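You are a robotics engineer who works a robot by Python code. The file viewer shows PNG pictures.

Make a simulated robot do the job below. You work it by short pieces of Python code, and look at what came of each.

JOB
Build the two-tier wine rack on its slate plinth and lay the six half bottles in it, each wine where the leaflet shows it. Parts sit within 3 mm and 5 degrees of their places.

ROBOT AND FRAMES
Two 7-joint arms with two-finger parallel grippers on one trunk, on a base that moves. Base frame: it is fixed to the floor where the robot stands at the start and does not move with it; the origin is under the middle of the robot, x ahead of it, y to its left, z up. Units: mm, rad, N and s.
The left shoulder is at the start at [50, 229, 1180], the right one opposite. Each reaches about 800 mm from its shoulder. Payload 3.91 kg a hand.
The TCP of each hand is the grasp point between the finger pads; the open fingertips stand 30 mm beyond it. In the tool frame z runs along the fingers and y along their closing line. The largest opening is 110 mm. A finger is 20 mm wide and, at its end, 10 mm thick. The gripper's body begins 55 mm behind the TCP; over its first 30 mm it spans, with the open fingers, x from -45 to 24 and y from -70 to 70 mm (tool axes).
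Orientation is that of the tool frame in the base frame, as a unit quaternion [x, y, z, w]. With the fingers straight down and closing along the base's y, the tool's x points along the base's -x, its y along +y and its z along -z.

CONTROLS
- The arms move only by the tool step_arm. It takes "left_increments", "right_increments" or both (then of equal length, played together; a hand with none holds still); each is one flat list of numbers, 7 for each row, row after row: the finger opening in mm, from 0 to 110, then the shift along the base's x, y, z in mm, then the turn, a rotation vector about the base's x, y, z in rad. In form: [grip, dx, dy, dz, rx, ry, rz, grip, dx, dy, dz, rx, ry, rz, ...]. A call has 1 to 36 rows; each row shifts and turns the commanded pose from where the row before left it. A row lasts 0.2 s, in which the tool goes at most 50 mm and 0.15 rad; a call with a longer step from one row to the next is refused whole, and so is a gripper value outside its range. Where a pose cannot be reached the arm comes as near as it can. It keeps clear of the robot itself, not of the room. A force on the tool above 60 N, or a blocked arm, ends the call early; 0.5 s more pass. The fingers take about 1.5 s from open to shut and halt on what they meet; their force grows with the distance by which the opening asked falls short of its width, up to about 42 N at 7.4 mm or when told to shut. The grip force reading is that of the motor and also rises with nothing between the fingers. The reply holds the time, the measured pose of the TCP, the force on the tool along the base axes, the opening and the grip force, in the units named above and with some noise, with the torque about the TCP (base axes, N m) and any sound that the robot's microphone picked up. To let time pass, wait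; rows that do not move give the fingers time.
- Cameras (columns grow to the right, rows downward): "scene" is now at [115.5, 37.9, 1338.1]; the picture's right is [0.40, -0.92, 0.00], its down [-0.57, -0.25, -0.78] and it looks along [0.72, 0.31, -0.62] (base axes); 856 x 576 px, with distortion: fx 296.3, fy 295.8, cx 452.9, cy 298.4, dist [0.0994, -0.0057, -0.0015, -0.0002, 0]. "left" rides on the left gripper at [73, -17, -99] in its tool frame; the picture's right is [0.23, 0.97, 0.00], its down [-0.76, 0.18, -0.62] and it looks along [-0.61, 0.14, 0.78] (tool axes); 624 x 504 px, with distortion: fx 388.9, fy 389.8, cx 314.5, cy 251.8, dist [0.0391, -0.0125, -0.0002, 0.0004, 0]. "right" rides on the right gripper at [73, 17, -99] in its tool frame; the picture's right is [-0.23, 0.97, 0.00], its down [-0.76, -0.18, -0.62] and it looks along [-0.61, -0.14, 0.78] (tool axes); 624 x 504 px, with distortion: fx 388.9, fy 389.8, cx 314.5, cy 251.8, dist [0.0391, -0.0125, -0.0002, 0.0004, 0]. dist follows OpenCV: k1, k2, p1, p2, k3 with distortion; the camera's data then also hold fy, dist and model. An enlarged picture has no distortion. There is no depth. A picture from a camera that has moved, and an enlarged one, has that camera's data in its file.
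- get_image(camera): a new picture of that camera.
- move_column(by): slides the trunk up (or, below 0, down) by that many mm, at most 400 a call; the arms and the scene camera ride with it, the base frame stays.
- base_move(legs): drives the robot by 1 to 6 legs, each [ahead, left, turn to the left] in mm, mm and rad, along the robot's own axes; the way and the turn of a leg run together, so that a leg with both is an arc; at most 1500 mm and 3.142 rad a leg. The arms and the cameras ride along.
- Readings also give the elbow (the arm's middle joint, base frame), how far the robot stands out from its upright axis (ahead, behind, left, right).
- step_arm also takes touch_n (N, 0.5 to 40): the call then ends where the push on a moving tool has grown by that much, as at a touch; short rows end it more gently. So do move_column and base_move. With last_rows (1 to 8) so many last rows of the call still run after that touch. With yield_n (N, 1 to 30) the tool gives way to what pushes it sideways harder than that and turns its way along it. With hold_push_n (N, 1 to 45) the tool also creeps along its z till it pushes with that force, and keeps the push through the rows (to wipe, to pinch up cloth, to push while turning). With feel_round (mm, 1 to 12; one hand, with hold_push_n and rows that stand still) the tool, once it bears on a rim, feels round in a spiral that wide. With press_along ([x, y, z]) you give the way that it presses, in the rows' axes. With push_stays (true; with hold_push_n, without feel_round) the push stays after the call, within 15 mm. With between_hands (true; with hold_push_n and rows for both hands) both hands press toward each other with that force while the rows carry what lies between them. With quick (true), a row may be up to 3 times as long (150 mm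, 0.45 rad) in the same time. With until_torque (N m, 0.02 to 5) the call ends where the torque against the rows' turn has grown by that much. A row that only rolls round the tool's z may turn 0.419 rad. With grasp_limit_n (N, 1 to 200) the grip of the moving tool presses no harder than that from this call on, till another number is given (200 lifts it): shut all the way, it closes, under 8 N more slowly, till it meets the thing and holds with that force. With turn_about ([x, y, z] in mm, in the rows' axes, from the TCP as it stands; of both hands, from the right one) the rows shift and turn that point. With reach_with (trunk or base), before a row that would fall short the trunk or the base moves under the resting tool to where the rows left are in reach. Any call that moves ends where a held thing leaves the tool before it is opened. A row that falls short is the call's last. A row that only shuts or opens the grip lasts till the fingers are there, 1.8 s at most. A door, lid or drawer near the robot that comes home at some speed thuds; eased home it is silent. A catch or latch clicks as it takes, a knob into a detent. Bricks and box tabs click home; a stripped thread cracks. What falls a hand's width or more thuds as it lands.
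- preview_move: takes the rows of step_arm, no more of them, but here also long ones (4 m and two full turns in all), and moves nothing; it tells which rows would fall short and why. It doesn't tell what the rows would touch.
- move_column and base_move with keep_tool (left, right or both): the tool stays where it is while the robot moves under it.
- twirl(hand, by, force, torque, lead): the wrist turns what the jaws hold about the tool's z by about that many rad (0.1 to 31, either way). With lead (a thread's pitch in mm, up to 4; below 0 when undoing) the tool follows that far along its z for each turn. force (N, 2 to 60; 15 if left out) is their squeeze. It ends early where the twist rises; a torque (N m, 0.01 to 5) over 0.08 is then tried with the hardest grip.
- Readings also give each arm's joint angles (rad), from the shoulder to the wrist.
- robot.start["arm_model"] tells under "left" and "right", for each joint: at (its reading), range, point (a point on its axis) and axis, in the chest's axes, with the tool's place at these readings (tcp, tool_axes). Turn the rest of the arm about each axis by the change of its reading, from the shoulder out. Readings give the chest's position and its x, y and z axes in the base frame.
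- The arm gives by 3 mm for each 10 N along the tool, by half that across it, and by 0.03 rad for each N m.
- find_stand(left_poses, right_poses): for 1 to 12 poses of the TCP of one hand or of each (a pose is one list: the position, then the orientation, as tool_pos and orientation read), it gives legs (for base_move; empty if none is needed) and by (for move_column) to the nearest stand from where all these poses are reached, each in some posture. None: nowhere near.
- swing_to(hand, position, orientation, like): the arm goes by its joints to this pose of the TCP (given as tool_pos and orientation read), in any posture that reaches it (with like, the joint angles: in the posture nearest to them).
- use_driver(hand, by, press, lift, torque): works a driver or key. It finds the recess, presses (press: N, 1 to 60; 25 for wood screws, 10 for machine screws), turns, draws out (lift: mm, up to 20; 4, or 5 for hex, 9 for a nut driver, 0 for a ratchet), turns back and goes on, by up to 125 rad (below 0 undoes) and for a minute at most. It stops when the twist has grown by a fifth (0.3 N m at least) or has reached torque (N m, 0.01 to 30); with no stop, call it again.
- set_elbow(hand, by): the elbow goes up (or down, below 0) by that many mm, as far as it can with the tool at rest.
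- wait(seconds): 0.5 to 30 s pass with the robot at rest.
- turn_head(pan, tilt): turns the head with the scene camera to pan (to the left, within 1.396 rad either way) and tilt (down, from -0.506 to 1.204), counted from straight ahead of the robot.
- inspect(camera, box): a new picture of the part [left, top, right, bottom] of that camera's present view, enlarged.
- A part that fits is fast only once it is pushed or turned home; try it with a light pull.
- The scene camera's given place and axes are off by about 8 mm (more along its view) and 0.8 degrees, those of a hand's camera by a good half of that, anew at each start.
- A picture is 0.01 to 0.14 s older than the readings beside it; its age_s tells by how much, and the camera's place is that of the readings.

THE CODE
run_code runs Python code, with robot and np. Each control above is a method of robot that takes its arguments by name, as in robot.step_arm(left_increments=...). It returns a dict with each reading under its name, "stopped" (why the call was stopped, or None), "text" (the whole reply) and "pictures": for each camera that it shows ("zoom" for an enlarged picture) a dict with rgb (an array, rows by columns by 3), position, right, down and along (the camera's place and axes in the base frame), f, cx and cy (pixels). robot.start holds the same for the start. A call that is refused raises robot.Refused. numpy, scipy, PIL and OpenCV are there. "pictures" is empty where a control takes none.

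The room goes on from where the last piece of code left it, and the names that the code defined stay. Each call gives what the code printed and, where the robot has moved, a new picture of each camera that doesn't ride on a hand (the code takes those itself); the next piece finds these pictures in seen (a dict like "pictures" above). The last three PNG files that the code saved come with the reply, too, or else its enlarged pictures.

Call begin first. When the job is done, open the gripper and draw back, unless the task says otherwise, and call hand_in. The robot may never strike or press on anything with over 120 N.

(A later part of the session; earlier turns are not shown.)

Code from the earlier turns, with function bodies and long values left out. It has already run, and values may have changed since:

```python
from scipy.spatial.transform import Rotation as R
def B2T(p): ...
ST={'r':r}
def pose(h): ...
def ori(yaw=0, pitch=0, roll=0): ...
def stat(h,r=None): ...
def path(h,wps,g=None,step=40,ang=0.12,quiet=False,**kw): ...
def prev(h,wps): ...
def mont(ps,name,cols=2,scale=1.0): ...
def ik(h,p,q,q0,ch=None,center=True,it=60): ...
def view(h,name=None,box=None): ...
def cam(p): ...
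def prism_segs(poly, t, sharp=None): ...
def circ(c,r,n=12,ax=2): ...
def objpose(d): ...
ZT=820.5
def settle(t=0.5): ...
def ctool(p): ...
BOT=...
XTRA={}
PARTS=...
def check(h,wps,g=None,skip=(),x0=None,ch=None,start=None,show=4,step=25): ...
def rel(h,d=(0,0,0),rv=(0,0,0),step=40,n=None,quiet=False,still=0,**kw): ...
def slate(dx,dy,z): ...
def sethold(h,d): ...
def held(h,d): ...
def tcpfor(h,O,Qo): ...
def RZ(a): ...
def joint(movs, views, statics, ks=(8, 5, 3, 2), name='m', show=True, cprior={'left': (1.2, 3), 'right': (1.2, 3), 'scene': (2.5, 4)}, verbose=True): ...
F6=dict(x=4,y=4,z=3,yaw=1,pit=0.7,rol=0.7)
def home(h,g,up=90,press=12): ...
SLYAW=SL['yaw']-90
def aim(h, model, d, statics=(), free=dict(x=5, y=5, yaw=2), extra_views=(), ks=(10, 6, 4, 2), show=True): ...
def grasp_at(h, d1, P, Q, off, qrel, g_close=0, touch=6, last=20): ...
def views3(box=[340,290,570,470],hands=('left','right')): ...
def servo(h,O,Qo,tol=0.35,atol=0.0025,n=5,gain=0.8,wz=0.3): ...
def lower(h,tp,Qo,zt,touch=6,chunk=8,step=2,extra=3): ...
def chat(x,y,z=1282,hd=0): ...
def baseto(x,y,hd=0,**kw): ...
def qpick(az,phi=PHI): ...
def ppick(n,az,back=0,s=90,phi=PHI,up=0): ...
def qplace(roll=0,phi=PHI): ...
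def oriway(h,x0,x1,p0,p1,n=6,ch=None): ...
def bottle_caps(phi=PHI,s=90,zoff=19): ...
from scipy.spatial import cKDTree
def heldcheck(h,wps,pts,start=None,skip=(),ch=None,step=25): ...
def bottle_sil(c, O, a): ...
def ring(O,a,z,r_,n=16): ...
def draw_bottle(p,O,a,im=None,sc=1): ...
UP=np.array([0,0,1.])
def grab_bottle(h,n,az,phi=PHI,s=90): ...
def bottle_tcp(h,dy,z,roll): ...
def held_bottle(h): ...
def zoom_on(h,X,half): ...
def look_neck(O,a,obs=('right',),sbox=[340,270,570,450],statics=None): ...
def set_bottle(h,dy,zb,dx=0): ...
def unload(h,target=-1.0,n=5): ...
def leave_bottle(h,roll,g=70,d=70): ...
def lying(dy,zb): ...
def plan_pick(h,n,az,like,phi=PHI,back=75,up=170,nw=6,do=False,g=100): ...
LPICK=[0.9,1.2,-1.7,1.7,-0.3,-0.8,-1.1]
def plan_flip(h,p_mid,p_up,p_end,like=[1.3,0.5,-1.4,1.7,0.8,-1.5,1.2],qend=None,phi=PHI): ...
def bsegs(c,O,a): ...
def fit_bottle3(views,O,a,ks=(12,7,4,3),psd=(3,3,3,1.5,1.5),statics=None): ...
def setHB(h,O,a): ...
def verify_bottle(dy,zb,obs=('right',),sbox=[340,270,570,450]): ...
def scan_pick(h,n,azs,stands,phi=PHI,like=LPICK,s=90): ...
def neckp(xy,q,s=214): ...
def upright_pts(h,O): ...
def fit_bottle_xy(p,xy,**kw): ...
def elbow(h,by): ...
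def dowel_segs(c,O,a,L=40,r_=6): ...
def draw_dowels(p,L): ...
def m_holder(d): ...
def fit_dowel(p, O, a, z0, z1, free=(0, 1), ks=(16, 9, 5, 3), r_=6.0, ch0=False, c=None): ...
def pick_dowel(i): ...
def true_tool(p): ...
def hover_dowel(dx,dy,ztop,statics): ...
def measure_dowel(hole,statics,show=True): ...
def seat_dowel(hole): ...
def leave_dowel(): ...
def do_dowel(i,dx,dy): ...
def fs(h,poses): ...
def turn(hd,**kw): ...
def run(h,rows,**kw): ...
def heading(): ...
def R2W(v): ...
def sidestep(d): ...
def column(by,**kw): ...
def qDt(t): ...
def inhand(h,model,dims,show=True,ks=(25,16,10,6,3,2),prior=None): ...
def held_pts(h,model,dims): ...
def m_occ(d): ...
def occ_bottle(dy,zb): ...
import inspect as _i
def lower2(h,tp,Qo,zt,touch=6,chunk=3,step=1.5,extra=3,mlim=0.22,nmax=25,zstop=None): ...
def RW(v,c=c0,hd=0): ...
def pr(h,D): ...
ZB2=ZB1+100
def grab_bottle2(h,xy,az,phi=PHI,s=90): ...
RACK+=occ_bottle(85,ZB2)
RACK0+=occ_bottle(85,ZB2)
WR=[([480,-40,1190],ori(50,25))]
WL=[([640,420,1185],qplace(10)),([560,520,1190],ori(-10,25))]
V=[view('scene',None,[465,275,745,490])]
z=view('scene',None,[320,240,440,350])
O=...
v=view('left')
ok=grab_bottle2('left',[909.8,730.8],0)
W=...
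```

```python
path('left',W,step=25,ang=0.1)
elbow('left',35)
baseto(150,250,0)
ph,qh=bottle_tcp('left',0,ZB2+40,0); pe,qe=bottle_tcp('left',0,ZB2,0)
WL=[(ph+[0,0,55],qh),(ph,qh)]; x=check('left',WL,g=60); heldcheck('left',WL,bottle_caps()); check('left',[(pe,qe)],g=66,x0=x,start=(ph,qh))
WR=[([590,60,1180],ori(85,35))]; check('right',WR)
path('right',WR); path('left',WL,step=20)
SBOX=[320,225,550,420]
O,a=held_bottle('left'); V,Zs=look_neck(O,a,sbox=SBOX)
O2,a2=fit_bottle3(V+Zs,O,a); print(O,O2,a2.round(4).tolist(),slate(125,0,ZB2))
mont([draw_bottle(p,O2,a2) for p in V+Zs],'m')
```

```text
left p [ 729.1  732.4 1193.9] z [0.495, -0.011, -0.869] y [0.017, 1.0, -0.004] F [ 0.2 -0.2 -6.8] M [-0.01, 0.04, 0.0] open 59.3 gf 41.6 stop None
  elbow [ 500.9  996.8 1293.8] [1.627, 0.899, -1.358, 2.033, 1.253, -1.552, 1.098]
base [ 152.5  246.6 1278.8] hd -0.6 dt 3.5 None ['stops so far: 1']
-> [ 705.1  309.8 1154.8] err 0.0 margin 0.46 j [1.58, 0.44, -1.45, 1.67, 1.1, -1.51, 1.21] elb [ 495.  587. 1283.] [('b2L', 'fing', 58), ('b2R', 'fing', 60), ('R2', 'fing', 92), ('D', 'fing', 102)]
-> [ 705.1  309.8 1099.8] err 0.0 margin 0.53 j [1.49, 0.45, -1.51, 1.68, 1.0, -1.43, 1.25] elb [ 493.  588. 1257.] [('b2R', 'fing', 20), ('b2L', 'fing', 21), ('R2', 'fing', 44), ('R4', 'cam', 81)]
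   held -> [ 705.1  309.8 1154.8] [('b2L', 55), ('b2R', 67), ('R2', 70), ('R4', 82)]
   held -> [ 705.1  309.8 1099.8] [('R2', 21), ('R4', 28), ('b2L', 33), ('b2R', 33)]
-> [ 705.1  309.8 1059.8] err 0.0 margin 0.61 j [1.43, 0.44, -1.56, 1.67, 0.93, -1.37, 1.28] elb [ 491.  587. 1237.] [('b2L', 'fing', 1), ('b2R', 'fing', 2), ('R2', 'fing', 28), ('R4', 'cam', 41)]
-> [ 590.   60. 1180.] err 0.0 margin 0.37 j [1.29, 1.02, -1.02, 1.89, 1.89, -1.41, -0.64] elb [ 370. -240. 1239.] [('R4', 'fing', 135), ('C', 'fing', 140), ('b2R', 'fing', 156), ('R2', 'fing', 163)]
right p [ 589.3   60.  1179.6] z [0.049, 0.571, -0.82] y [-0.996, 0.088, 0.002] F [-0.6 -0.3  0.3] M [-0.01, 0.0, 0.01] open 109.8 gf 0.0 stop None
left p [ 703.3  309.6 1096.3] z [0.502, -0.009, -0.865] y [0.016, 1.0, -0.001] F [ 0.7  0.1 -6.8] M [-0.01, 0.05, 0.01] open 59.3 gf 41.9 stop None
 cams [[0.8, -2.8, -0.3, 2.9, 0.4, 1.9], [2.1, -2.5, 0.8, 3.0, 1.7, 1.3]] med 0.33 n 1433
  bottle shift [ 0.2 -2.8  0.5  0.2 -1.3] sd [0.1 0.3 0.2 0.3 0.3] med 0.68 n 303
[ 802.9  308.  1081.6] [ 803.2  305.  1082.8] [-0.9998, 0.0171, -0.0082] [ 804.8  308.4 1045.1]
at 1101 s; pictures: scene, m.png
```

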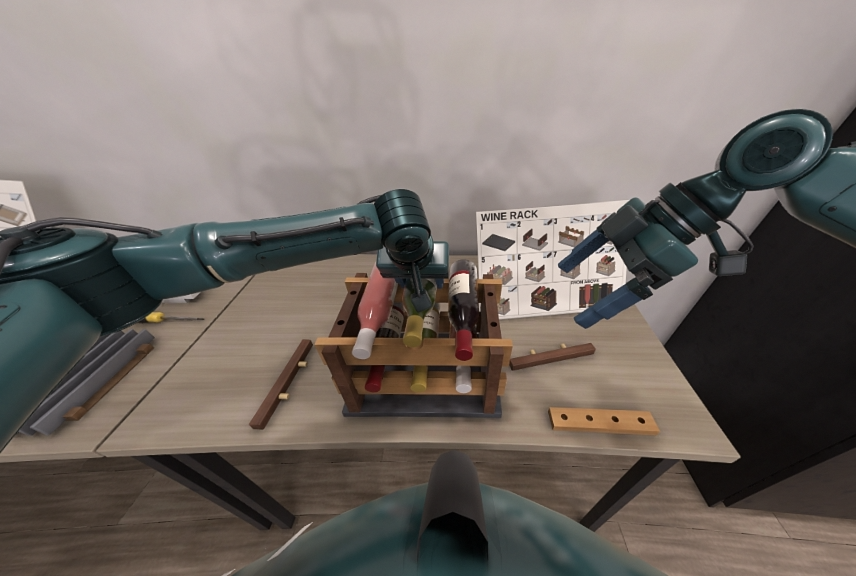

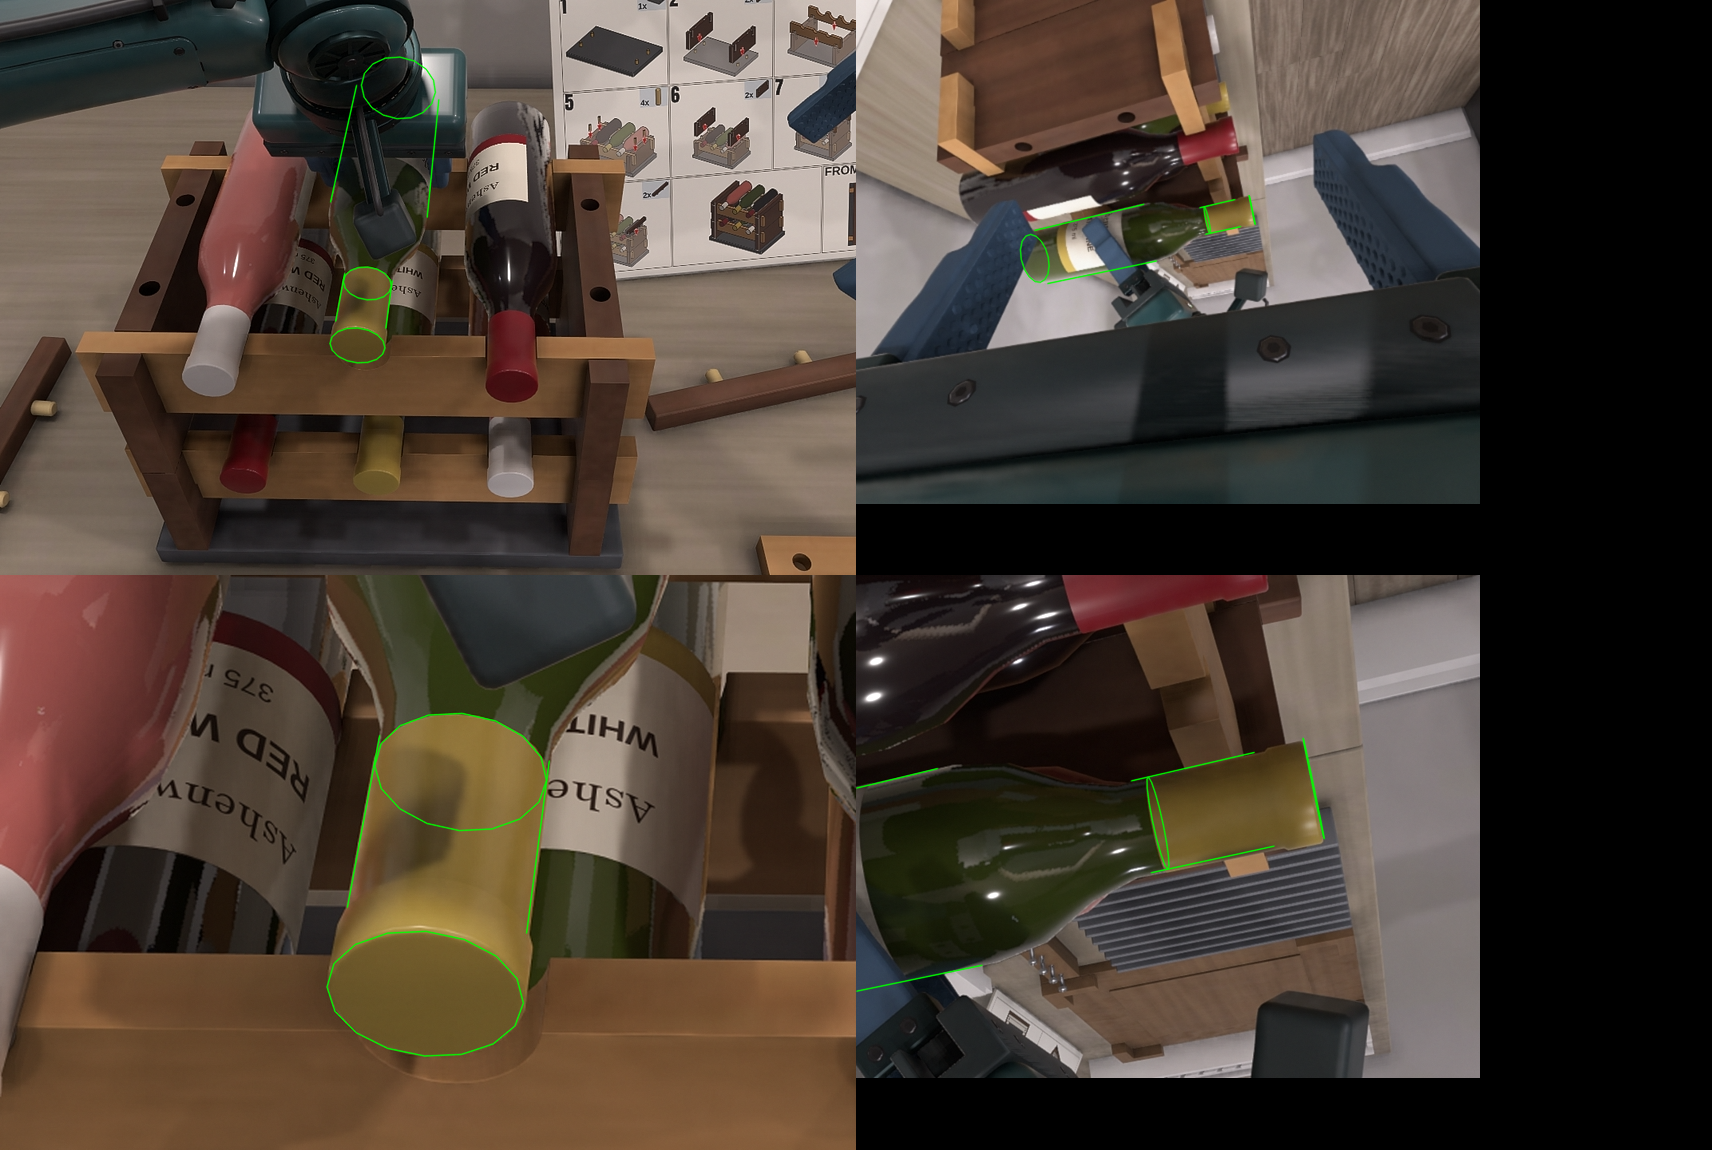

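```python
setHB('left',O2,a2)
O,a=held_bottle('left'); Gt=slate(35,0,ZB2+32); e=Gt-(O+a*90)
rel('left',e,np.cross(a,RZ(SLYAW).apply([-1,0,0])),step=3,still=1)
ok=set_bottle('left',0,ZB2); print(ok)
if ok: unload('left')
```

```text
left p [ 705.9  313.5 1092.4] z [0.491, -0.009, -0.871] y [0.017, 1.0, -0.001] F [ 0.5 -0.2 -6.6] M [-0.03, 0.03, 0.05] open 59.3 gf 42.2 stop None
   err [-0.4 -0.9 23.5] F [-0.2 -0.  -7.7] M [0.03, 0.07, 0.0]
   err [ 0.3 -1.4 14.7] F [ 0.7 -0.3 -6.9] M [0.02, 0.0, -0.01]
   err [-0.2  0.1  8. ] F [ 0.2 -0.3 -7.7] M [0.02, 0.06, -0.04]
   err [ 0.6 -0.8  2.9] F [-2.2 -2.3 -3.5] M [-0.03, -0.12, -0.16]
  >> stopped in row 3 (left hand): the force on the tool changed by as much as was asked; the commanded pose now lies on the row's line, as far along as the tool got
   err [ 0.2 -0.6  2.7] F [ 1.2 -2.7 -3.5] M [-0.01, -0.24, -0.23]
True
   F [ 1.6 -3.4 -2.9] M [-0.05, -0.21, -0.2] O [ 804.9  307.7 1048.3]
   F [ 2.1 -2.8 -2.8] M [-0.01, -0.21, -0.22] O [ 803.7  308.9 1047.8]
   F [-1.5 -2.  -0.7] M [-0.07, -0.28, -0.13] O [ 803.8  309.2 1047.7]
at 1114 s; pictures: scene
```

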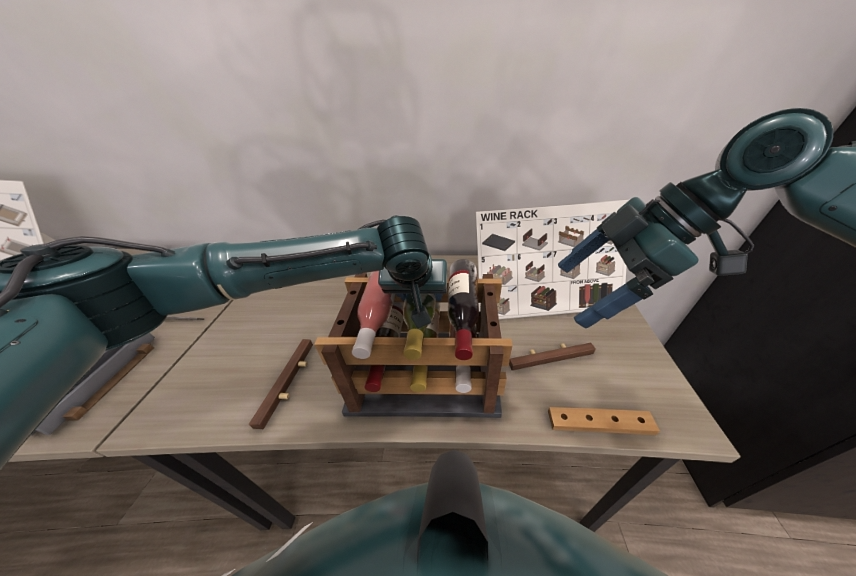

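```python
for i in range(3):
    rel('left',[0,-0.8,-0.6],[0,0,-0.004],quiet=True); r=settle(); O,a=held_bottle('left'); F=B2T(r['left_contact_force']); M=B2T(r['left_moment'])
    print('O-tgt',O-slate(125,0,ZB2),'top',O+a*240-slate(-115,0,ZB2),'F',F,np.round(M,2).tolist())
    if F[1]>-0.8 and F[2]>-2.5: break
unload('left')
```

```text
O-tgt [-1.   0.8  2.8] top [-1.   0.6  0.9] F [ 1.4 -2.3 -1.6] [-0.04, -0.19, -0.17]
O-tgt [-1.1  0.4  2.8] top [-1.1  0.9  1. ] F [ 2.2 -0.3  3.1] [0.03, -0.26, -0.01]
   F [ 1.9 -0.6  2.5] M [0.08, -0.24, -0.05] O [ 803.7  308.8 1047.9]
at 1116 s; pictures: scene
```

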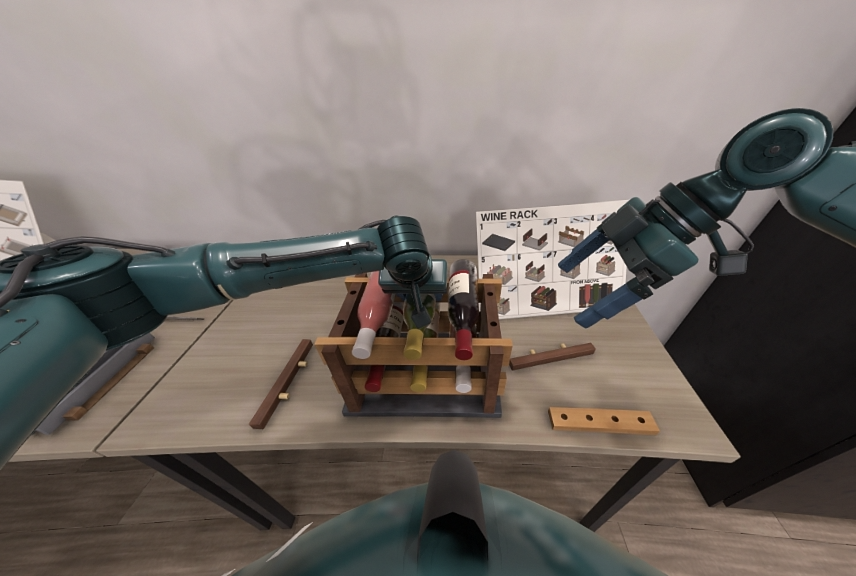

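```python
rel('left',[0,0,0.6],quiet=True)
leave_bottle('left',0,g=66,d=70)
rel('left',[-10,10,45],step=20)
verify_bottle(0,ZB2,sbox=SBOX)
XTRA['b2M']=lying(0,ZB2); RACK+=occ_bottle(0,ZB2); RACK0+=occ_bottle(0,ZB2)
```

```text
left p [ 703.9  313.2 1060.5] z [0.496, -0.011, -0.868] y [0.015, 1.0, -0.004] F [ 0.4  0.7 -0.3] M [-0.04, -0.01, 0.01] open 66.4 gf 0.0 stop None
left p [ 706.3  312.7 1129. ] z [0.496, -0.011, -0.868] y [0.015, 1.0, -0.004] F [-0.7 -0.2  0.2] M [0.04, 0.02, 0.0] open 66.4 gf 0.1 stop None
left p [ 695.9  323.4 1175.4] z [0.494, -0.013, -0.869] y [0.018, 1.0, -0.005] F [-0.1 -0.3  0.5] M [-0.02, 0.04, 0.03] open 66.4 gf 0.0 stop None
 cams [[0.7, -2.5, 0.0, 2.4, 0.5, 1.3], [3.3, -2.1, 0.2, 2.7, 2.8, 0.9]] med 0.35 n 1421
  bottle shift [-1.1 -0.5  2.4  0.6 -2.5] sd [0.1 0.1 0.2 0.2 0.3] med 0.53 n 304
  lies: base err [-1.1 -0.9  3.9] top err [-1.1  0.1 -0.1]
at 1122 s; pictures: scene, m.png
```

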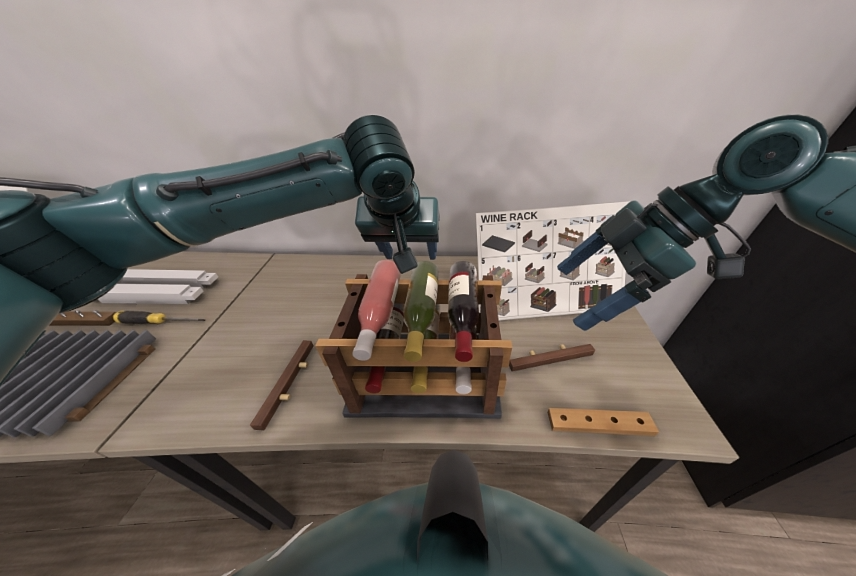

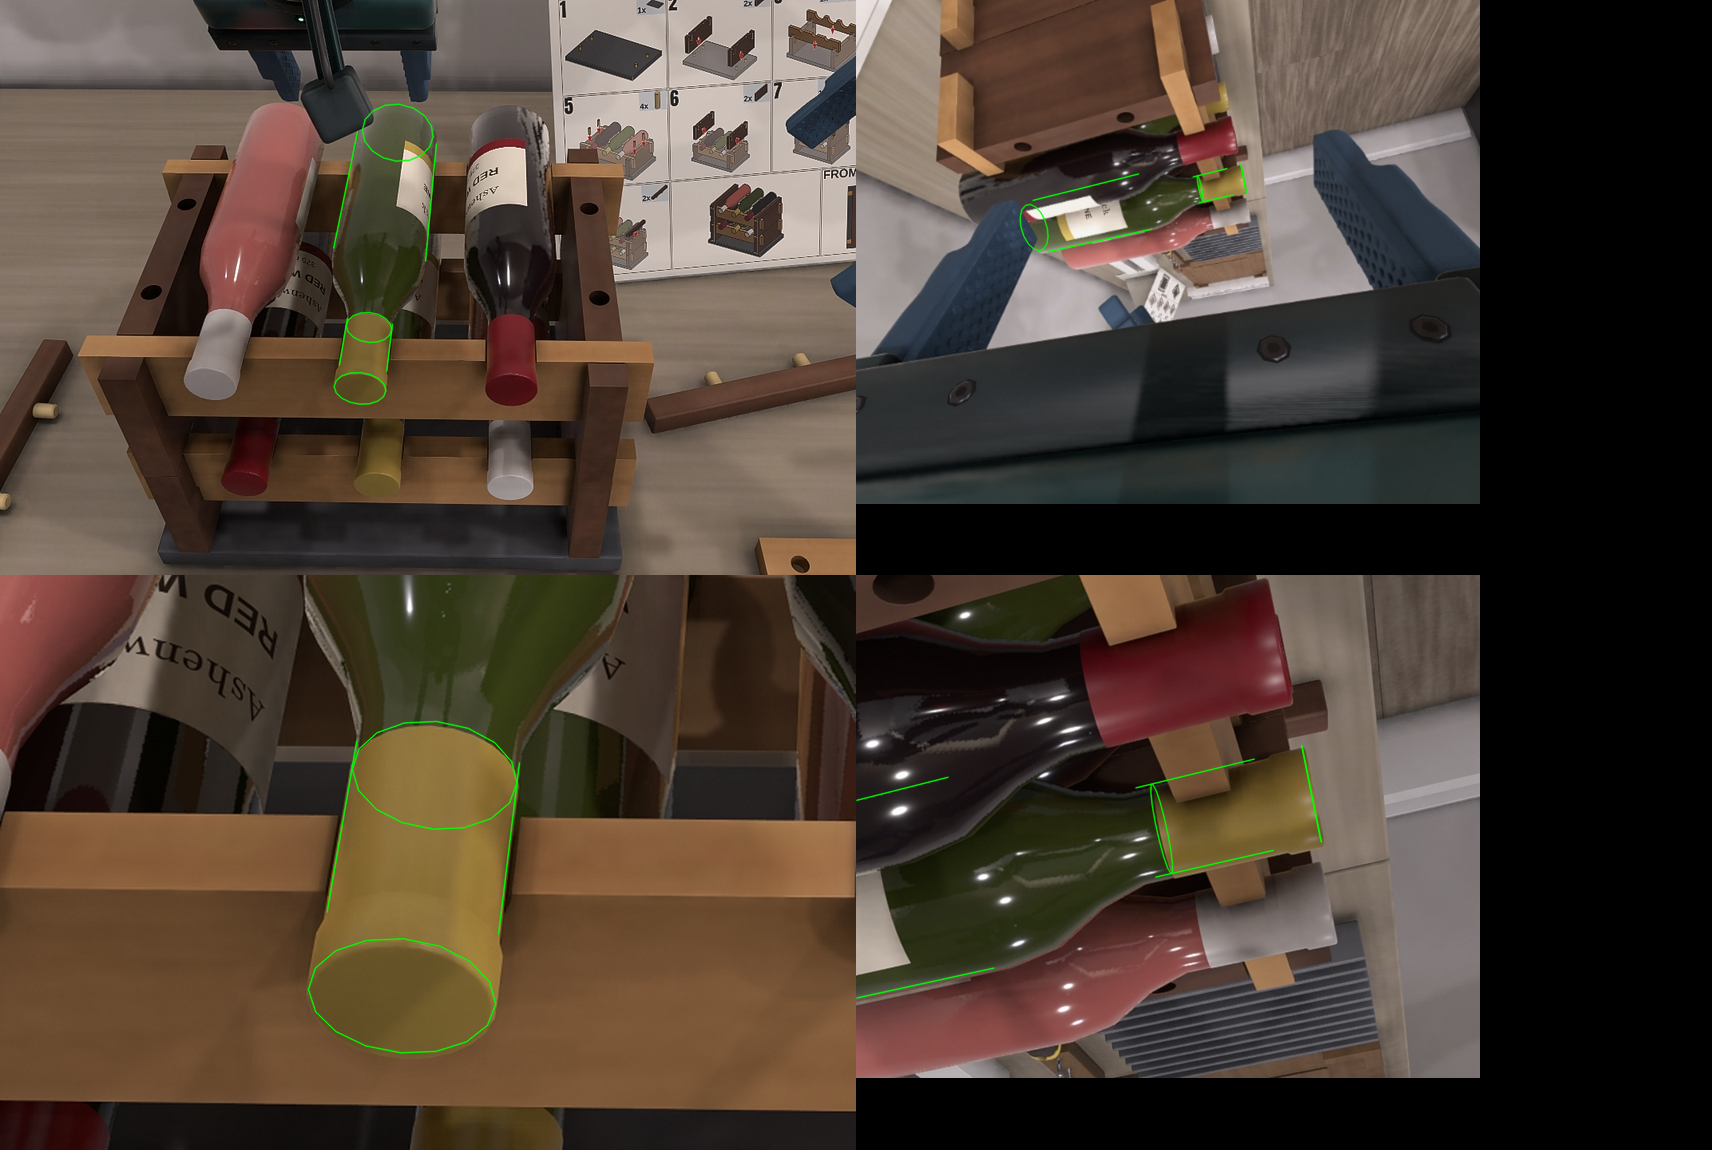

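```python
def m_cap(d):
    L,Hh,t=d['L'],d['H'],d['t']; poly=[(-L/2,0),(L/2,0),(L/2,Hh),(-L/2,Hh)]; dl=d['dl']; ds=d.get('ds',42); dr=d.get('dr',5.5)
    S=np.concatenate([prism_segs(poly,t),circ([ds,0,-dl],dr),circ([-ds,0,-dl],dr)])
    return S,poly,t
CAP=dict(L=220,H=21.3,t=21,dl=18)
def lycap(b,side):
    # side=-1: dowels toward the box's -y ; +1: toward +y
    q=RZ(b['yaw']); p=np.array([b['x'],b['y'],ZT+10.5])+q.apply([0,side*10.65,0])
    return dict(CAP,x=p[0],y=p[1],z=p[2],yaw=b['yaw'],pit=0,rol=side*90)
cL=lycap(PARTS['capL'][1],-1); cR=lycap(PARTS['capR'][1],-1); print(cL,cR)
def grippts(h,P,Q,g):
    sy=-1 if h=='left' else 1; B=[([-45,-70,-115],[28,70,-55]),([-10,g/2,5],[10,g/2+11,30]),([-10,-g/2-11,5],[10,-g/2,30]),([-12,g/2,-55],[12,g/2+22,5]),([-12,-g/2-22,-55],[12,-g/2,5]),([55,sy*19-25,-135],[105,sy*19+25,-85]),([-48,-48,-230],[48,48,-115])]
    X=[np.stack(np.meshgrid(*[np.linspace(a,b,max(2,int((b-a)/6))) for a,b in zip(*bb)]),-1).reshape(-1,3) for bb in B]
    return P+Q.apply(np.concatenate(X))
def handgap(PL,QL,gl,PR,QR,gr): return cKDTree(grippts('left',PL,QL,gl)).query(grippts('right',PR,QR,gr))[0].min()
# tool poses in the cap frame
def q_pick(p): return R.from_euler('x',90,degrees=True)*ori(0,p)      # for a cap lying with rol=-90
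def o_pick(x,p): 
    tipc=np.array([x,10.5-3-10*abs(np.sin(np.radians(p))),10.65]); return tipc-q_pick(p).apply([0,0,30])
def q_top(p): return ori(180,p)
def o_top(x,p): return np.array([x,0,3.5+10*np.sin(np.radians(p))])-q_top(p).apply([0,0,30])
O,Qo=objpose(cL); print('pick',O+Qo.apply(o_pick(-68,10)),(Qo*q_pick(10)).as_matrix().round(2))
for yawc in (-120,-135,-150):
    Oc=np.array([690,660,1000.]); Qc=RZ(yawc); ch=chat(200,660,1280)
    PL,QL=Oc+Qc.apply(o_pick(-68,10)),Qc*q_pick(10); PR,QR_=Oc+Qc.apply(o_top(32,20)),Qc*q_top(20)
    print(yawc,PL,QL.apply([0,0,1]).round(2),PR,QR_.apply([0,0,1]).round(2),'gap',handgap(PL,QL,50,PR,QR_,50))
    print(' L',ik('left',PL,QL,[1.1,0.7,-1.5,1.6,0.3,-0.8,0],ch)); print(' R',ik('right',PR,QR_,[1.2,0.6,-1.3,1.6,1.3,-1.3,0.3],ch))
```

```text
{'L': 220, 'H': 21.3, 't': 21, 'dl': 18, 'x': np.float64(662.3149925700228), 'y': np.float64(623.864681434003), 'z': np.float64(831.0), 'yaw': -4.549333547589813, 'pit': 0, 'rol': -90} {'L': 220, 'H': 21.3, 't': 21, 'dl': 18, 'x': np.float64(735.289017952808), 'y': np.float64(1.6677630809992094), 'z': np.float64(831.0), 'yaw': 104.08168527102738, 'pit': 0, 'rol': -90}
pick [590.2 640.3 854.8] [[-1.   0.1  0.2]
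 [ 0.1  1.  -0. ]
 [-0.2 -0.  -1. ]]
-120 [ 706.   735.3 1010.6] [ 0.8 -0.6 -0. ] [ 668.9  623.4 1035.1] [ 0.2  0.3 -0.9] gap 63.145093963708746
 L (array([ 0.5,  0.7, -1.1,  1.8, -1.4, -0.3,  0.6]), np.float64(2.225724553571793e-13), np.float64(0.7202935684392275), array([ 375.8, 1085.8, 1075.2]))
 R (array([ 1.4,  0.5, -1.5,  1.8,  1.3, -1.2,  0.2]), np.float64(1.6844133539709406e-13), np.float64(0.7327271351355404), array([ 521.2,  289.6, 1225.5]))
-135 [ 725.   728.6 1010.6] [ 0.6 -0.8 -0. ] [ 660.1  630.1 1035.1] [ 0.2  0.2 -0.9] gap 63.145093963708895
 L (array([ 0.4,  0.5, -0.7,  1.6, -0.9,  0.4, -0. ]), np.float64(3.591056558744692e-13), np.float64(0.9163331008470958), array([ 358.9, 1038.9, 1030.6]))
 R (array([ 1.4,  0.5, -1.6,  1.8,  1.2, -1.2,  0.6]), np.float64(2.5515049980214845e-13), np.float64(0.6694963512416263), array([ 526. ,  297.1, 1231. ]))
-150 [ 741.5  717.2 1010.6] [ 0.3 -0.9 -0. ] [ 653.4  638.9 1035.1] [ 0.3  0.2 -0.9] gap 63.145093963708895
 L (array([ 0.7,  0.6, -1. ,  1.3, -0.5,  0.7, -0.3]), np.float64(2.531628994941471e-13), np.float64(0.9756542695434944), array([ 422.2, 1043.6, 1072.8]))
 R (array([ 1.4,  0.5, -1.6,  1.9,  1.1, -1.3,  1. ]), np.float64(1.6589432818035205e-13), np.float64(0.6433391396379813), array([ 534.9,  313.4, 1241.4]))
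at 1122 s; pictures: none, as the robot has not moved
```

```python
WR=[([560,60,1180],ori(45,20))]; check('right',WR); path('right',WR)
baseto(185,660,0)
O,Qo=objpose(cL); Pp,Qp=O+Qo.apply(o_pick(-68,10)),Qo*q_pick(10)
WL=[(Pp+[30,20,230],Qp),(Pp+[10,0,115],Qp)]; check('left',WL+[(Pp,Qp)],g=50,skip=('capL',)); path('left',WL,g=50)
vs=[view('left'),view('scene',None,[400,330,520,470])]
d=joint([(m_cap,cL,dict(x=4,y=4,yaw=2,L=2,H=1,t=1,dl=3))],vs,[],ks=(10,6,4,2))[0]
```

```text
-> [ 560.   60. 1180.] err 0.0 margin 0.36 j [1.43, 1.0, -1.13, 2.15, 1.56, -1.55, 0.34] elb [ 378. -238. 1266.] [('C', 'fing', 125), ('R4', 'fing', 125), ('b2R', 'fing', 143), ('R2', 'fing', 167)]
right p [ 561.1   60.6 1179.9] z [0.24, 0.243, -0.94] y [-0.705, 0.709, 0.003] F [-0.1 -0.9  0.3] M [-0.0, 0.02, 0.01] open 109.8 gf 0.1 stop None
base [ 187.   667.3 1283.5] hd -0.7 dt 4.3 None ['stops so far: 1']
-> [ 620.2  660.3 1084.8] err 0.0 margin 0.36 j [1.43, 0.28, -1.45, 1.76, 1.28, -1.65, 1.39] elb [ 541.  959. 1243.] [('R4', 'fing', 139), ('D', 'fing', 155), ('R3', 'fing', 182), ('R2', 'body', 187)]
-> [600.2 640.3 969.8] err 0.0 margin 0.39 j [1.24, 0.22, -1.61, 1.7, 1.07, -1.48, 1.45] elb [ 531.  940. 1184.] [('R4', 'body', 90), ('D', 'body', 105), ('R3', 'fing', 115), ('table', 'any', 118)]
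-> [590.2 640.3 854.8] err 0.0 margin 0.57 j [1.06, 0.17, -1.75, 1.51, 0.89, -1.27, 1.43] elb [ 508.  926. 1131.] [('table', 'any', 3), ('R3', 'body', 89), ('R4', 'body', 89), ('B', 'body', 105)]
left p [600.2 642.1 967.2] z [0.17, -0.015, -0.985] y [0.078, 0.997, -0.002] F [-0.9  0.1  0.1] M [-0.0, -0.01, 0.0] open 50.3 gf 0.0 stop None
 cams [[0.1, 0.2, -0.5, -0.9, 0.7, -2.4], [-0.4, -0.6, 1.0, -0.9, 0.6, 4.1]] med 0.24 n 208
   x=662.16(1.89) y=622.92(1.25) yaw=-4.76(0.15) L=219.68(1.81) H=21.87(0.15) t=19.86(0.66) dl=16.92(0.23)
at 1131 s; pictures: scene, m.png
```

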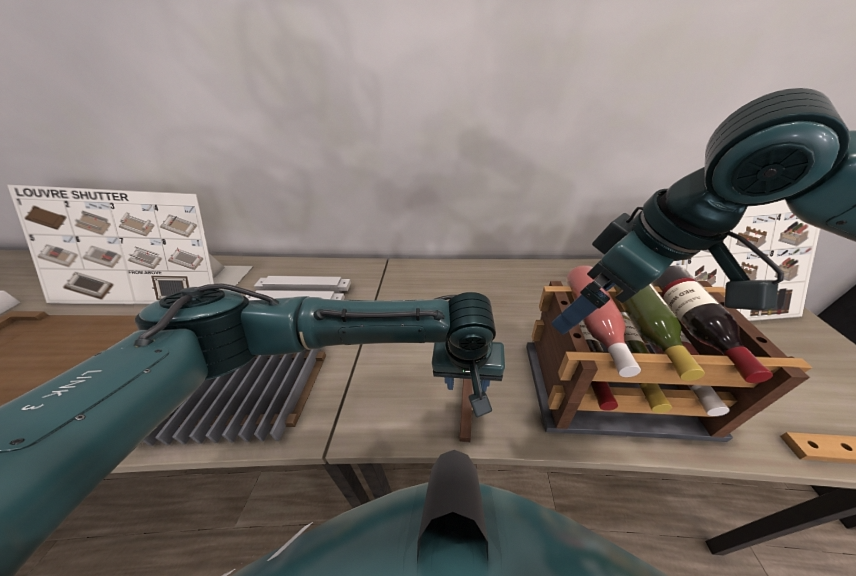

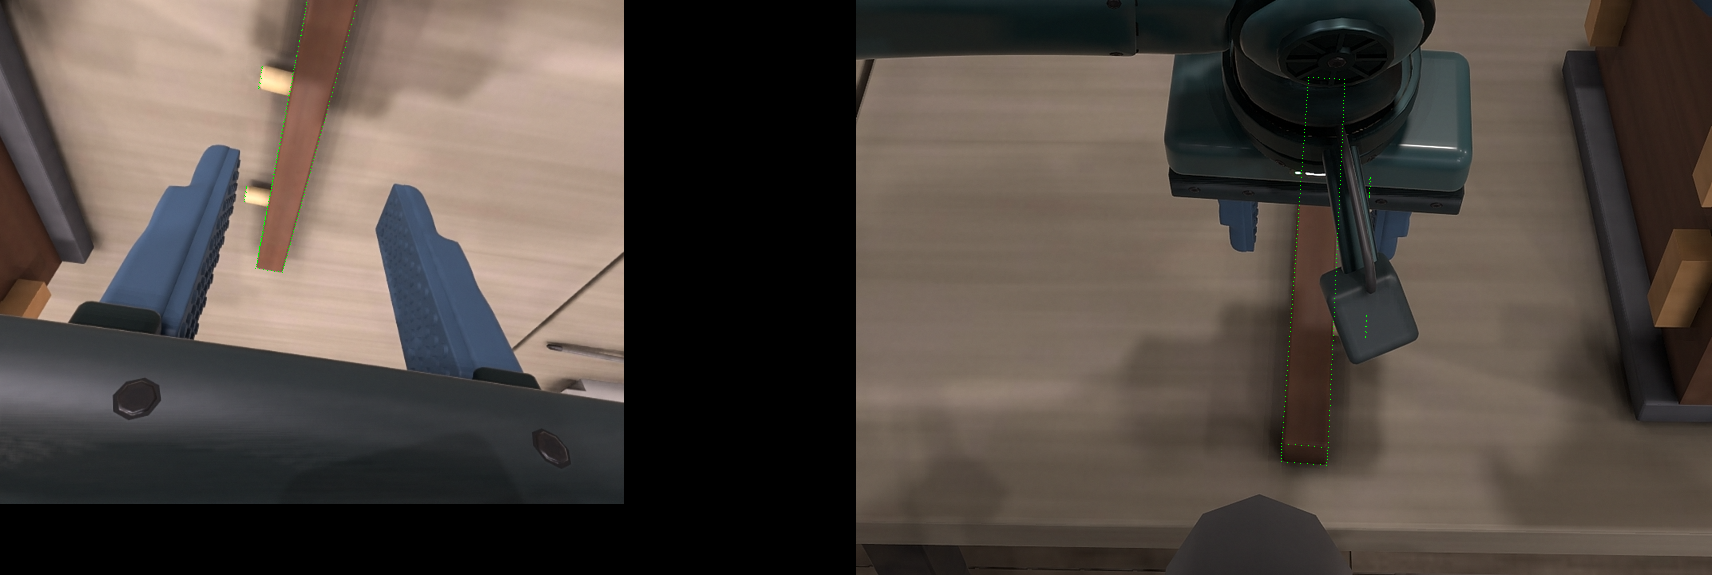

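```python
CAP=dict(L=220,H=21.8,t=21,dl=17); cL=dict(cL,**CAP)
d1,P,Q=aim('left',m_cap,cL,show=False)
ok=grasp_at('left',d1,P,Q,o_pick(-70,10),q_pick(10),touch=5)
if ok:
    rel('left',[0,0,25],step=8); rel('left',[20,30,120],step=25)
    x0=np.array(ST['r']['left_joint angles'])
    Oc=np.array([680,690,1010.]); Qc=RZ(-135)
    PL,QL=tcpfor('left',Oc,Qc); x1,e,m,el=ik('left',PL,QL,[0.8,0.6,-1.1,1.6,-0.5,0.3,-0.2]); print(x1,e,m,el)
    P,Q=pose('left'); rv=(QL*Q.inv()).as_rotvec(); print(np.degrees(np.linalg.norm(rv)))
    WL=[(P+(PL-P)*f+[0,0,40*np.sin(np.pi*f)],R.from_rotvec(rv*f)*Q) for f in(0.25,0.5,0.75,1)]
    check('left',WL,skip=('capL',),g=22); pts=held_pts('left',m_cap,CAP); heldcheck('left',WL,pts,skip=('capL',)); prev('left',WL)
```

```text
x=662.17(0.76) y=623.26(0.10) yaw=-4.59(0.07) | n 148 med 0.21
  rel [  62.2  -17.8 -136.2] ctool-tcp [-0.2 -1.   0. ]
left p [587.7 640.1 854.7] z [0.172, -0.016, -0.985] y [0.086, 0.996, -0.001] F [-0.8  1.1  0.3] M [0.01, -0.02, 0.0] open 50.3 gf 0.1 stop None
  miss [-0.6 -0.8 -0.1]
left p [587.6 640.1 854.8] z [0.172, -0.016, -0.985] y [0.086, 0.996, -0.001] F [-0.7  0.5 -0.6] M [0.0, 0.0, -0.01] open 21.2 gf 42.3 stop None
left p [588.6 641.3 879.4] z [0.17, -0.015, -0.985] y [0.086, 0.996, -0.001] F [ 0.   0.1 -1.1] M [-0.0, 0.08, -0.02] open 21.2 gf 42.4 stop None
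left p [609.9 670.7 999.3] z [0.17, -0.015, -0.985] y [0.086, 0.996, -0.001] F [-0.1  0.6 -0.1] M [-0.01, 0.05, -0.02] open 21.2 gf 42.5 stop None
[ 0.5  0.7 -0.9  1.6 -0.4  0.3 -0.3] 2.0368675641384864e-13 0.884359471951216 [ 365.1 1087.8 1065.4]
145.38916967205532
-> [ 636.6  693.1 1032.9] err 0.0 margin 0.49 j [1.45, 0.41, -1.73, 2.02, 0.76, -1.47, 1.18] elb [ 530.  996. 1235.] [('R4', 'body', 123), ('D', 'body', 138), ('table', 'any', 152), ('R3', 'body', 168)]
-> [ 663.3  715.6 1050. ] err 0.0 margin 0.36 j [1.52, 0.56, -1.97, 2.15, 0.2, -1.25, 0.97] elb [ 512. 1041. 1252.] [('R4', 'body', 142), ('D', 'body', 158), ('table', 'any', 179), ('R3', 'body', 193)]
-> [ 690.1  738.  1043.6] err 0.0 margin 0.36 j [1.48, 0.74, -2.15, 2.03, -0.58, -0.86, 0.94] elb [ 480. 1089. 1241.] [('table', 'any', 160), ('R4', 'body', 182), ('D', 'body', 199), ('R3', 'body', 212)]
-> [ 716.8  760.5 1020.6] err 0.0 margin 0.37 j [1.4, 0.76, -2.19, 1.63, -1.72, -0.72, 1.52] elb [ 472. 1094. 1222.] [('table', 'any', 130), ('R2', 'fing', 241), ('R4', 'body', 245), ('R3', 'body', 251)]
   held -> [ 636.6  693.1 1032.9] [('R2', 118), ('D', 133), ('table', 147), ('R1', 159)]
   held -> [ 663.3  715.6 1050. ] [('R2', 104), ('D', 117), ('b2L', 144), ('R4', 157)]
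   held -> [ 690.1  738.  1043.6] [('D', 106), ('R2', 107), ('R4', 108), ('b2L', 136)]
   held -> [ 716.8  760.5 1020.6] [('R4', 98), ('D', 106), ('R2', 139), ('b2L', 140)]
every row is in reach
at 1139 s; pictures: scene
```

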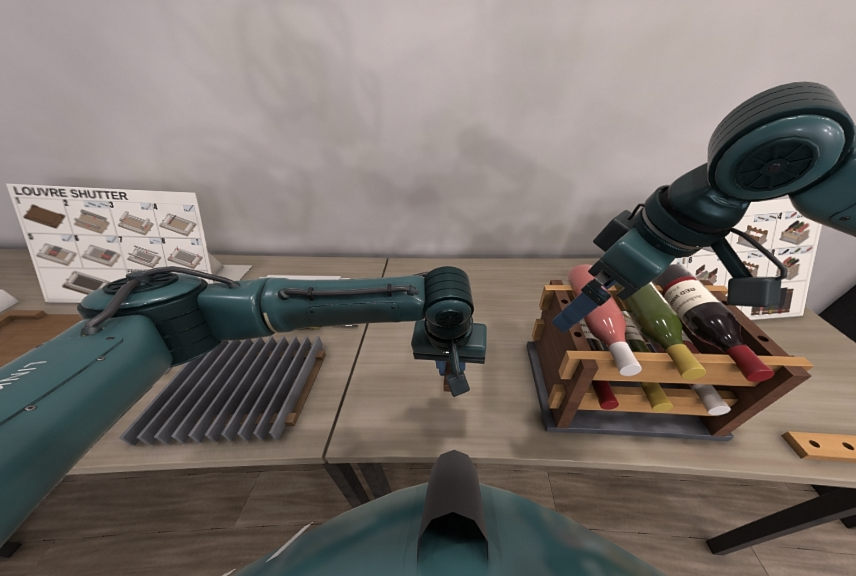

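```python
path('left',WL,step=25,ang=0.1)
print(ST['r']['left_joint angles'],B2T(ST['r']['left_elbow']))
dc=held('left',CAP); O,Qo=objpose(dc); print(dc)
PR,QR_=O+Qo.apply(o_top(34,20)),Qo*q_top(20); ax=QR_.apply([0,0,1])
WR=[(PR-ax*110+[0,0,20],QR_),(PR-ax*70,QR_)]
check('right',WR+[(PR,QR_)],g=50,skip=('capL',)); print('gap',handgap(*pose('left'),22,PR,QR_,50)); prev('right',WR+[(PR,QR_)])
path('right',WR,g=50,step=25)
vs=[view('right'),view('left'),zoom_on('scene',O,90)]
d=joint([(m_cap,held('left',CAP),dict(F6,yaw=1.5,pit=1.5,rol=1.5))],vs,[],ks=(10,6,4,2))[0]
```

```text
left p [ 716.9  760.9 1019.2] z [0.573, -0.819, -0.004] y [-0.002, -0.006, 1.0] F [ 0.4 -0.3 -0.9] M [0.07, -0.01, -0.01] open 21.2 gf 42.4 stop None
[1.384, 0.757, -2.178, 1.621, -1.73, -0.714, 1.515] [ 472.8 1093.8 1222.3]
{'L': 220, 'H': 21.8, 't': 21, 'dl': 17, 'x': np.float64(680.1261719450015), 'y': np.float64(690.5119152587096), 'z': np.float64(1008.0522187912766), 'yaw': np.float64(-135.007974295244), 'pit': np.float64(0.32785346468033805), 'rol': np.float64(-0.15404817828113743)}
-> [ 621.9  631.8 1166.1] err 0.0 margin 0.38 j [1.48, 0.49, -1.24, 1.93, 1.39, -1.58, 0.6] elb [ 513.  304. 1256.] [('R4', 'fing', 102), ('D', 'fing', 103), ('b2L', 'fing', 105), ('b2M', 'upper', 138)]
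-> [ 631.7  641.7 1108.5] err 0.0 margin 0.46 j [1.38, 0.48, -1.32, 1.91, 1.26, -1.48, 0.59] elb [ 512.  309. 1227.] [('b2M', 'upper', 110), ('b2R', 'upper', 127), ('b2L', 'fore', 129), ('R4', 'upper', 133)]
-> [ 648.8  659.  1042.9] err 0.0 margin 0.56 j [1.28, 0.42, -1.41, 1.79, 1.14, -1.37, 0.55] elb [ 512.  326. 1196.] [('b2M', 'upper', 82), ('b2L', 'fore', 89), ('R4', 'upper', 105), ('b2R', 'upper', 109)]
gap 67.3768560629412
every row is in reach
right p [ 631.7  642.  1109.7] z [0.245, 0.25, -0.937] y [-0.709, 0.705, 0.003] F [-0.4 -0.2 -0.2] M [0.02, 0.01, 0.0] open 50.4 gf 0.0 stop None
 cams [[0.8, 0.2, -2.3, -1.2, -0.7, 0.7], [-0.3, 0.0, 1.2, -1.4, -0.5, 0.1], [-1.7, -0.1, 4.1, 0.3, 2.5, -2.7]] med 0.28 n 356
   x=679.46(0.94) y=687.99(0.98) z=1009.20(0.91) yaw=-134.97(0.14) pit=-0.08(0.16) rol=0.39(0.24)
at 1148 s; pictures: scene, m.png
```

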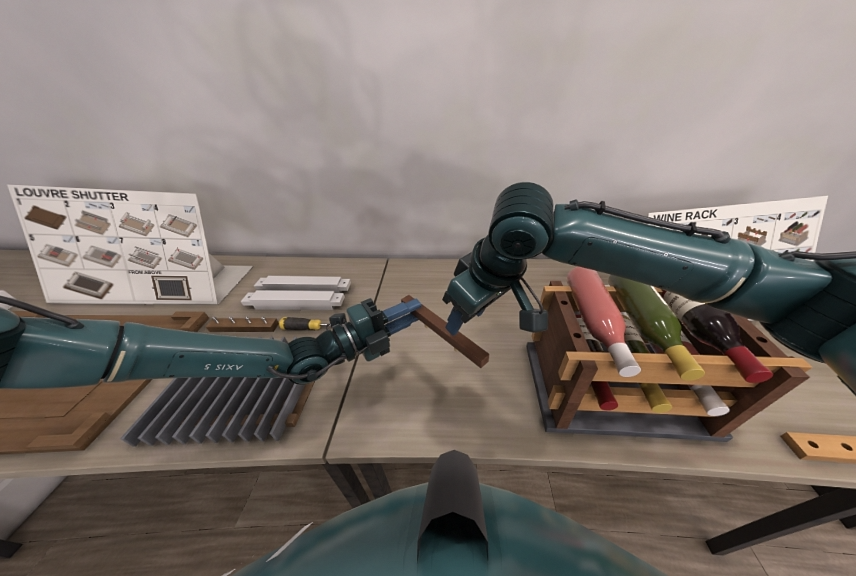

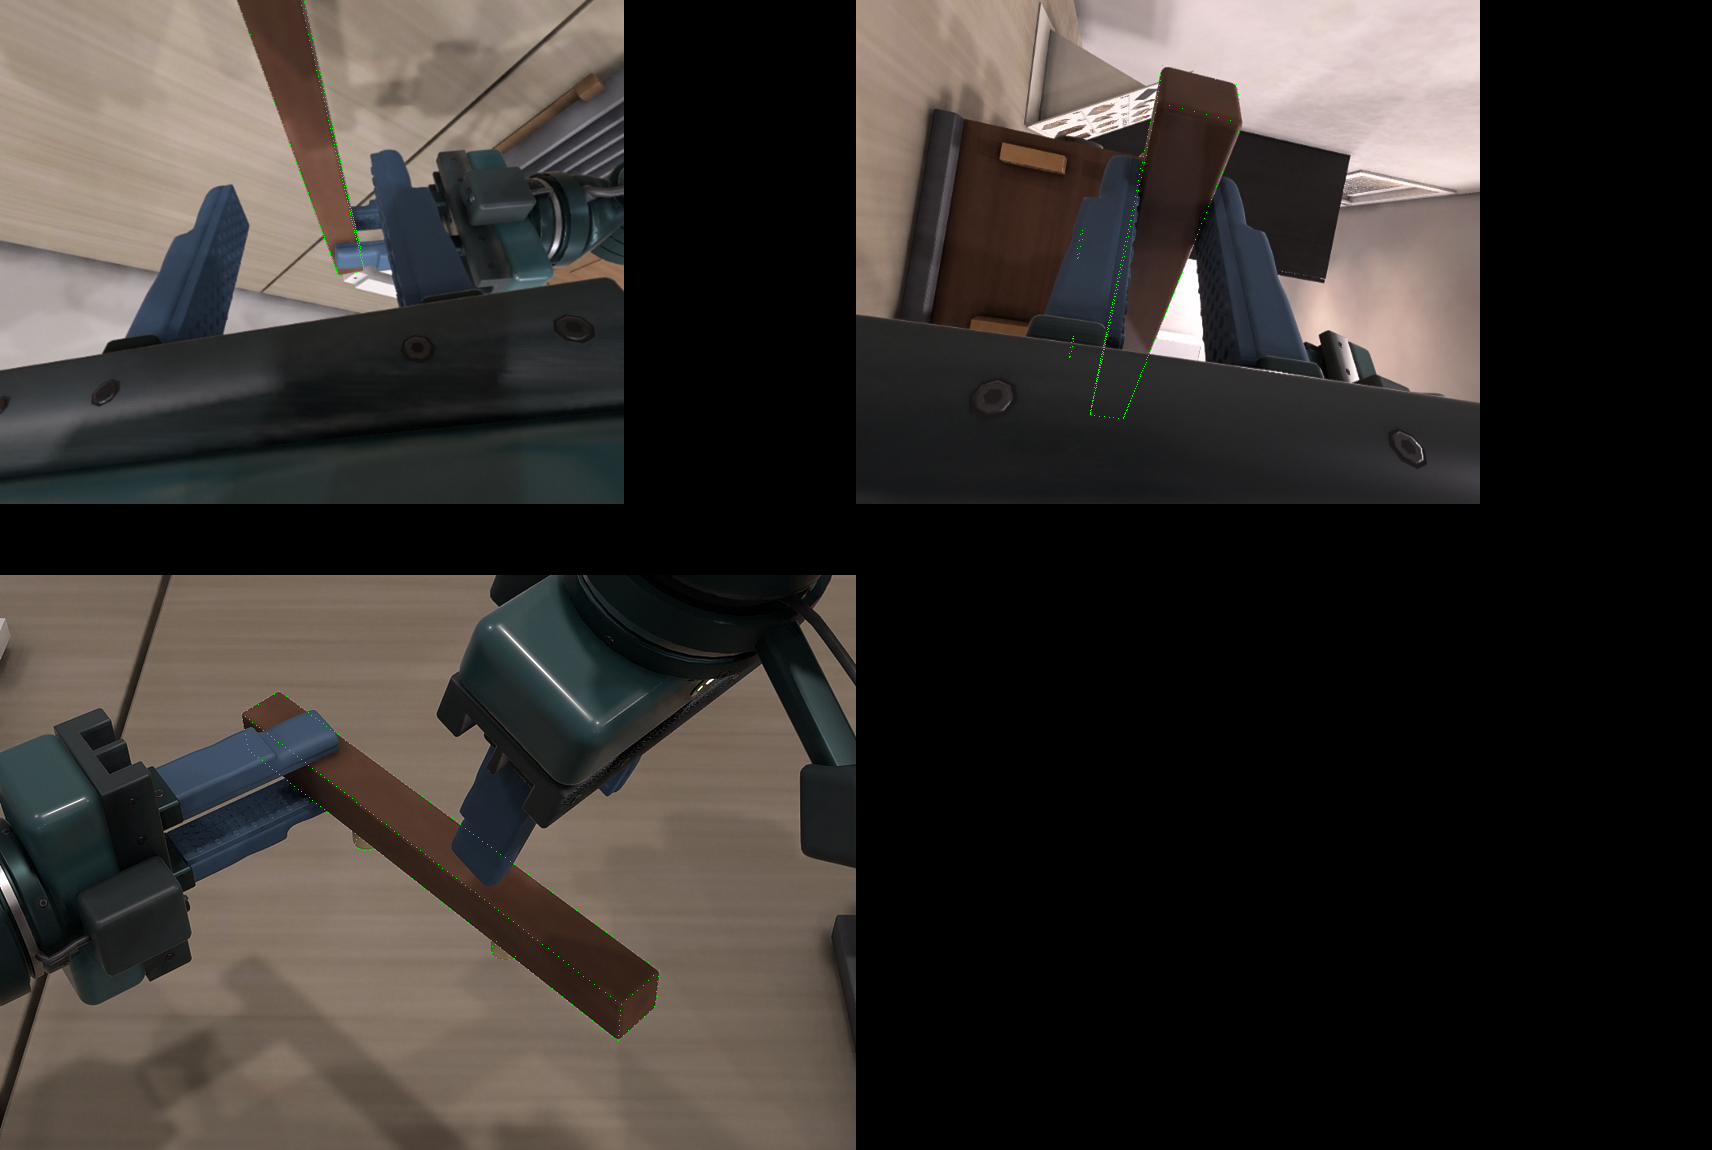

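```python
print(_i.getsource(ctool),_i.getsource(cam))
P,Q=ctool(vs[0]); print(P-pose('right')[0])
ok=grasp_at('right',d,P,Q,o_top(34,20),q_top(20),touch=4)
stat('left')
mont([view('right'),zoom_on('scene',O,90)],'m')
```

```text
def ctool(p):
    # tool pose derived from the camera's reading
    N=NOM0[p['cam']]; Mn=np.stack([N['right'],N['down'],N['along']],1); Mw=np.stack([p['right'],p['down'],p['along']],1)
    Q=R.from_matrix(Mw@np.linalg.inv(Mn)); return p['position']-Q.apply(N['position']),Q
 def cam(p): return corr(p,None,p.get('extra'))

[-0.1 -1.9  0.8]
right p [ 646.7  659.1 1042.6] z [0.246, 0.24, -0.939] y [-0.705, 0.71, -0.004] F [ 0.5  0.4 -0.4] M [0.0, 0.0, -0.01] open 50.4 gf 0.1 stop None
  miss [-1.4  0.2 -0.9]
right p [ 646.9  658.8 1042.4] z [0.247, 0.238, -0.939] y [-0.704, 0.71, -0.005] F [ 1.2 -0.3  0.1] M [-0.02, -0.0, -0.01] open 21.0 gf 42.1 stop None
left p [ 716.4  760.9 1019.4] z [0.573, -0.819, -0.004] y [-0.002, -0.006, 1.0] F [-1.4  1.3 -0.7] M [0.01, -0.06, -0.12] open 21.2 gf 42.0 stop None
at 1152 s; pictures: scene, m.png
```

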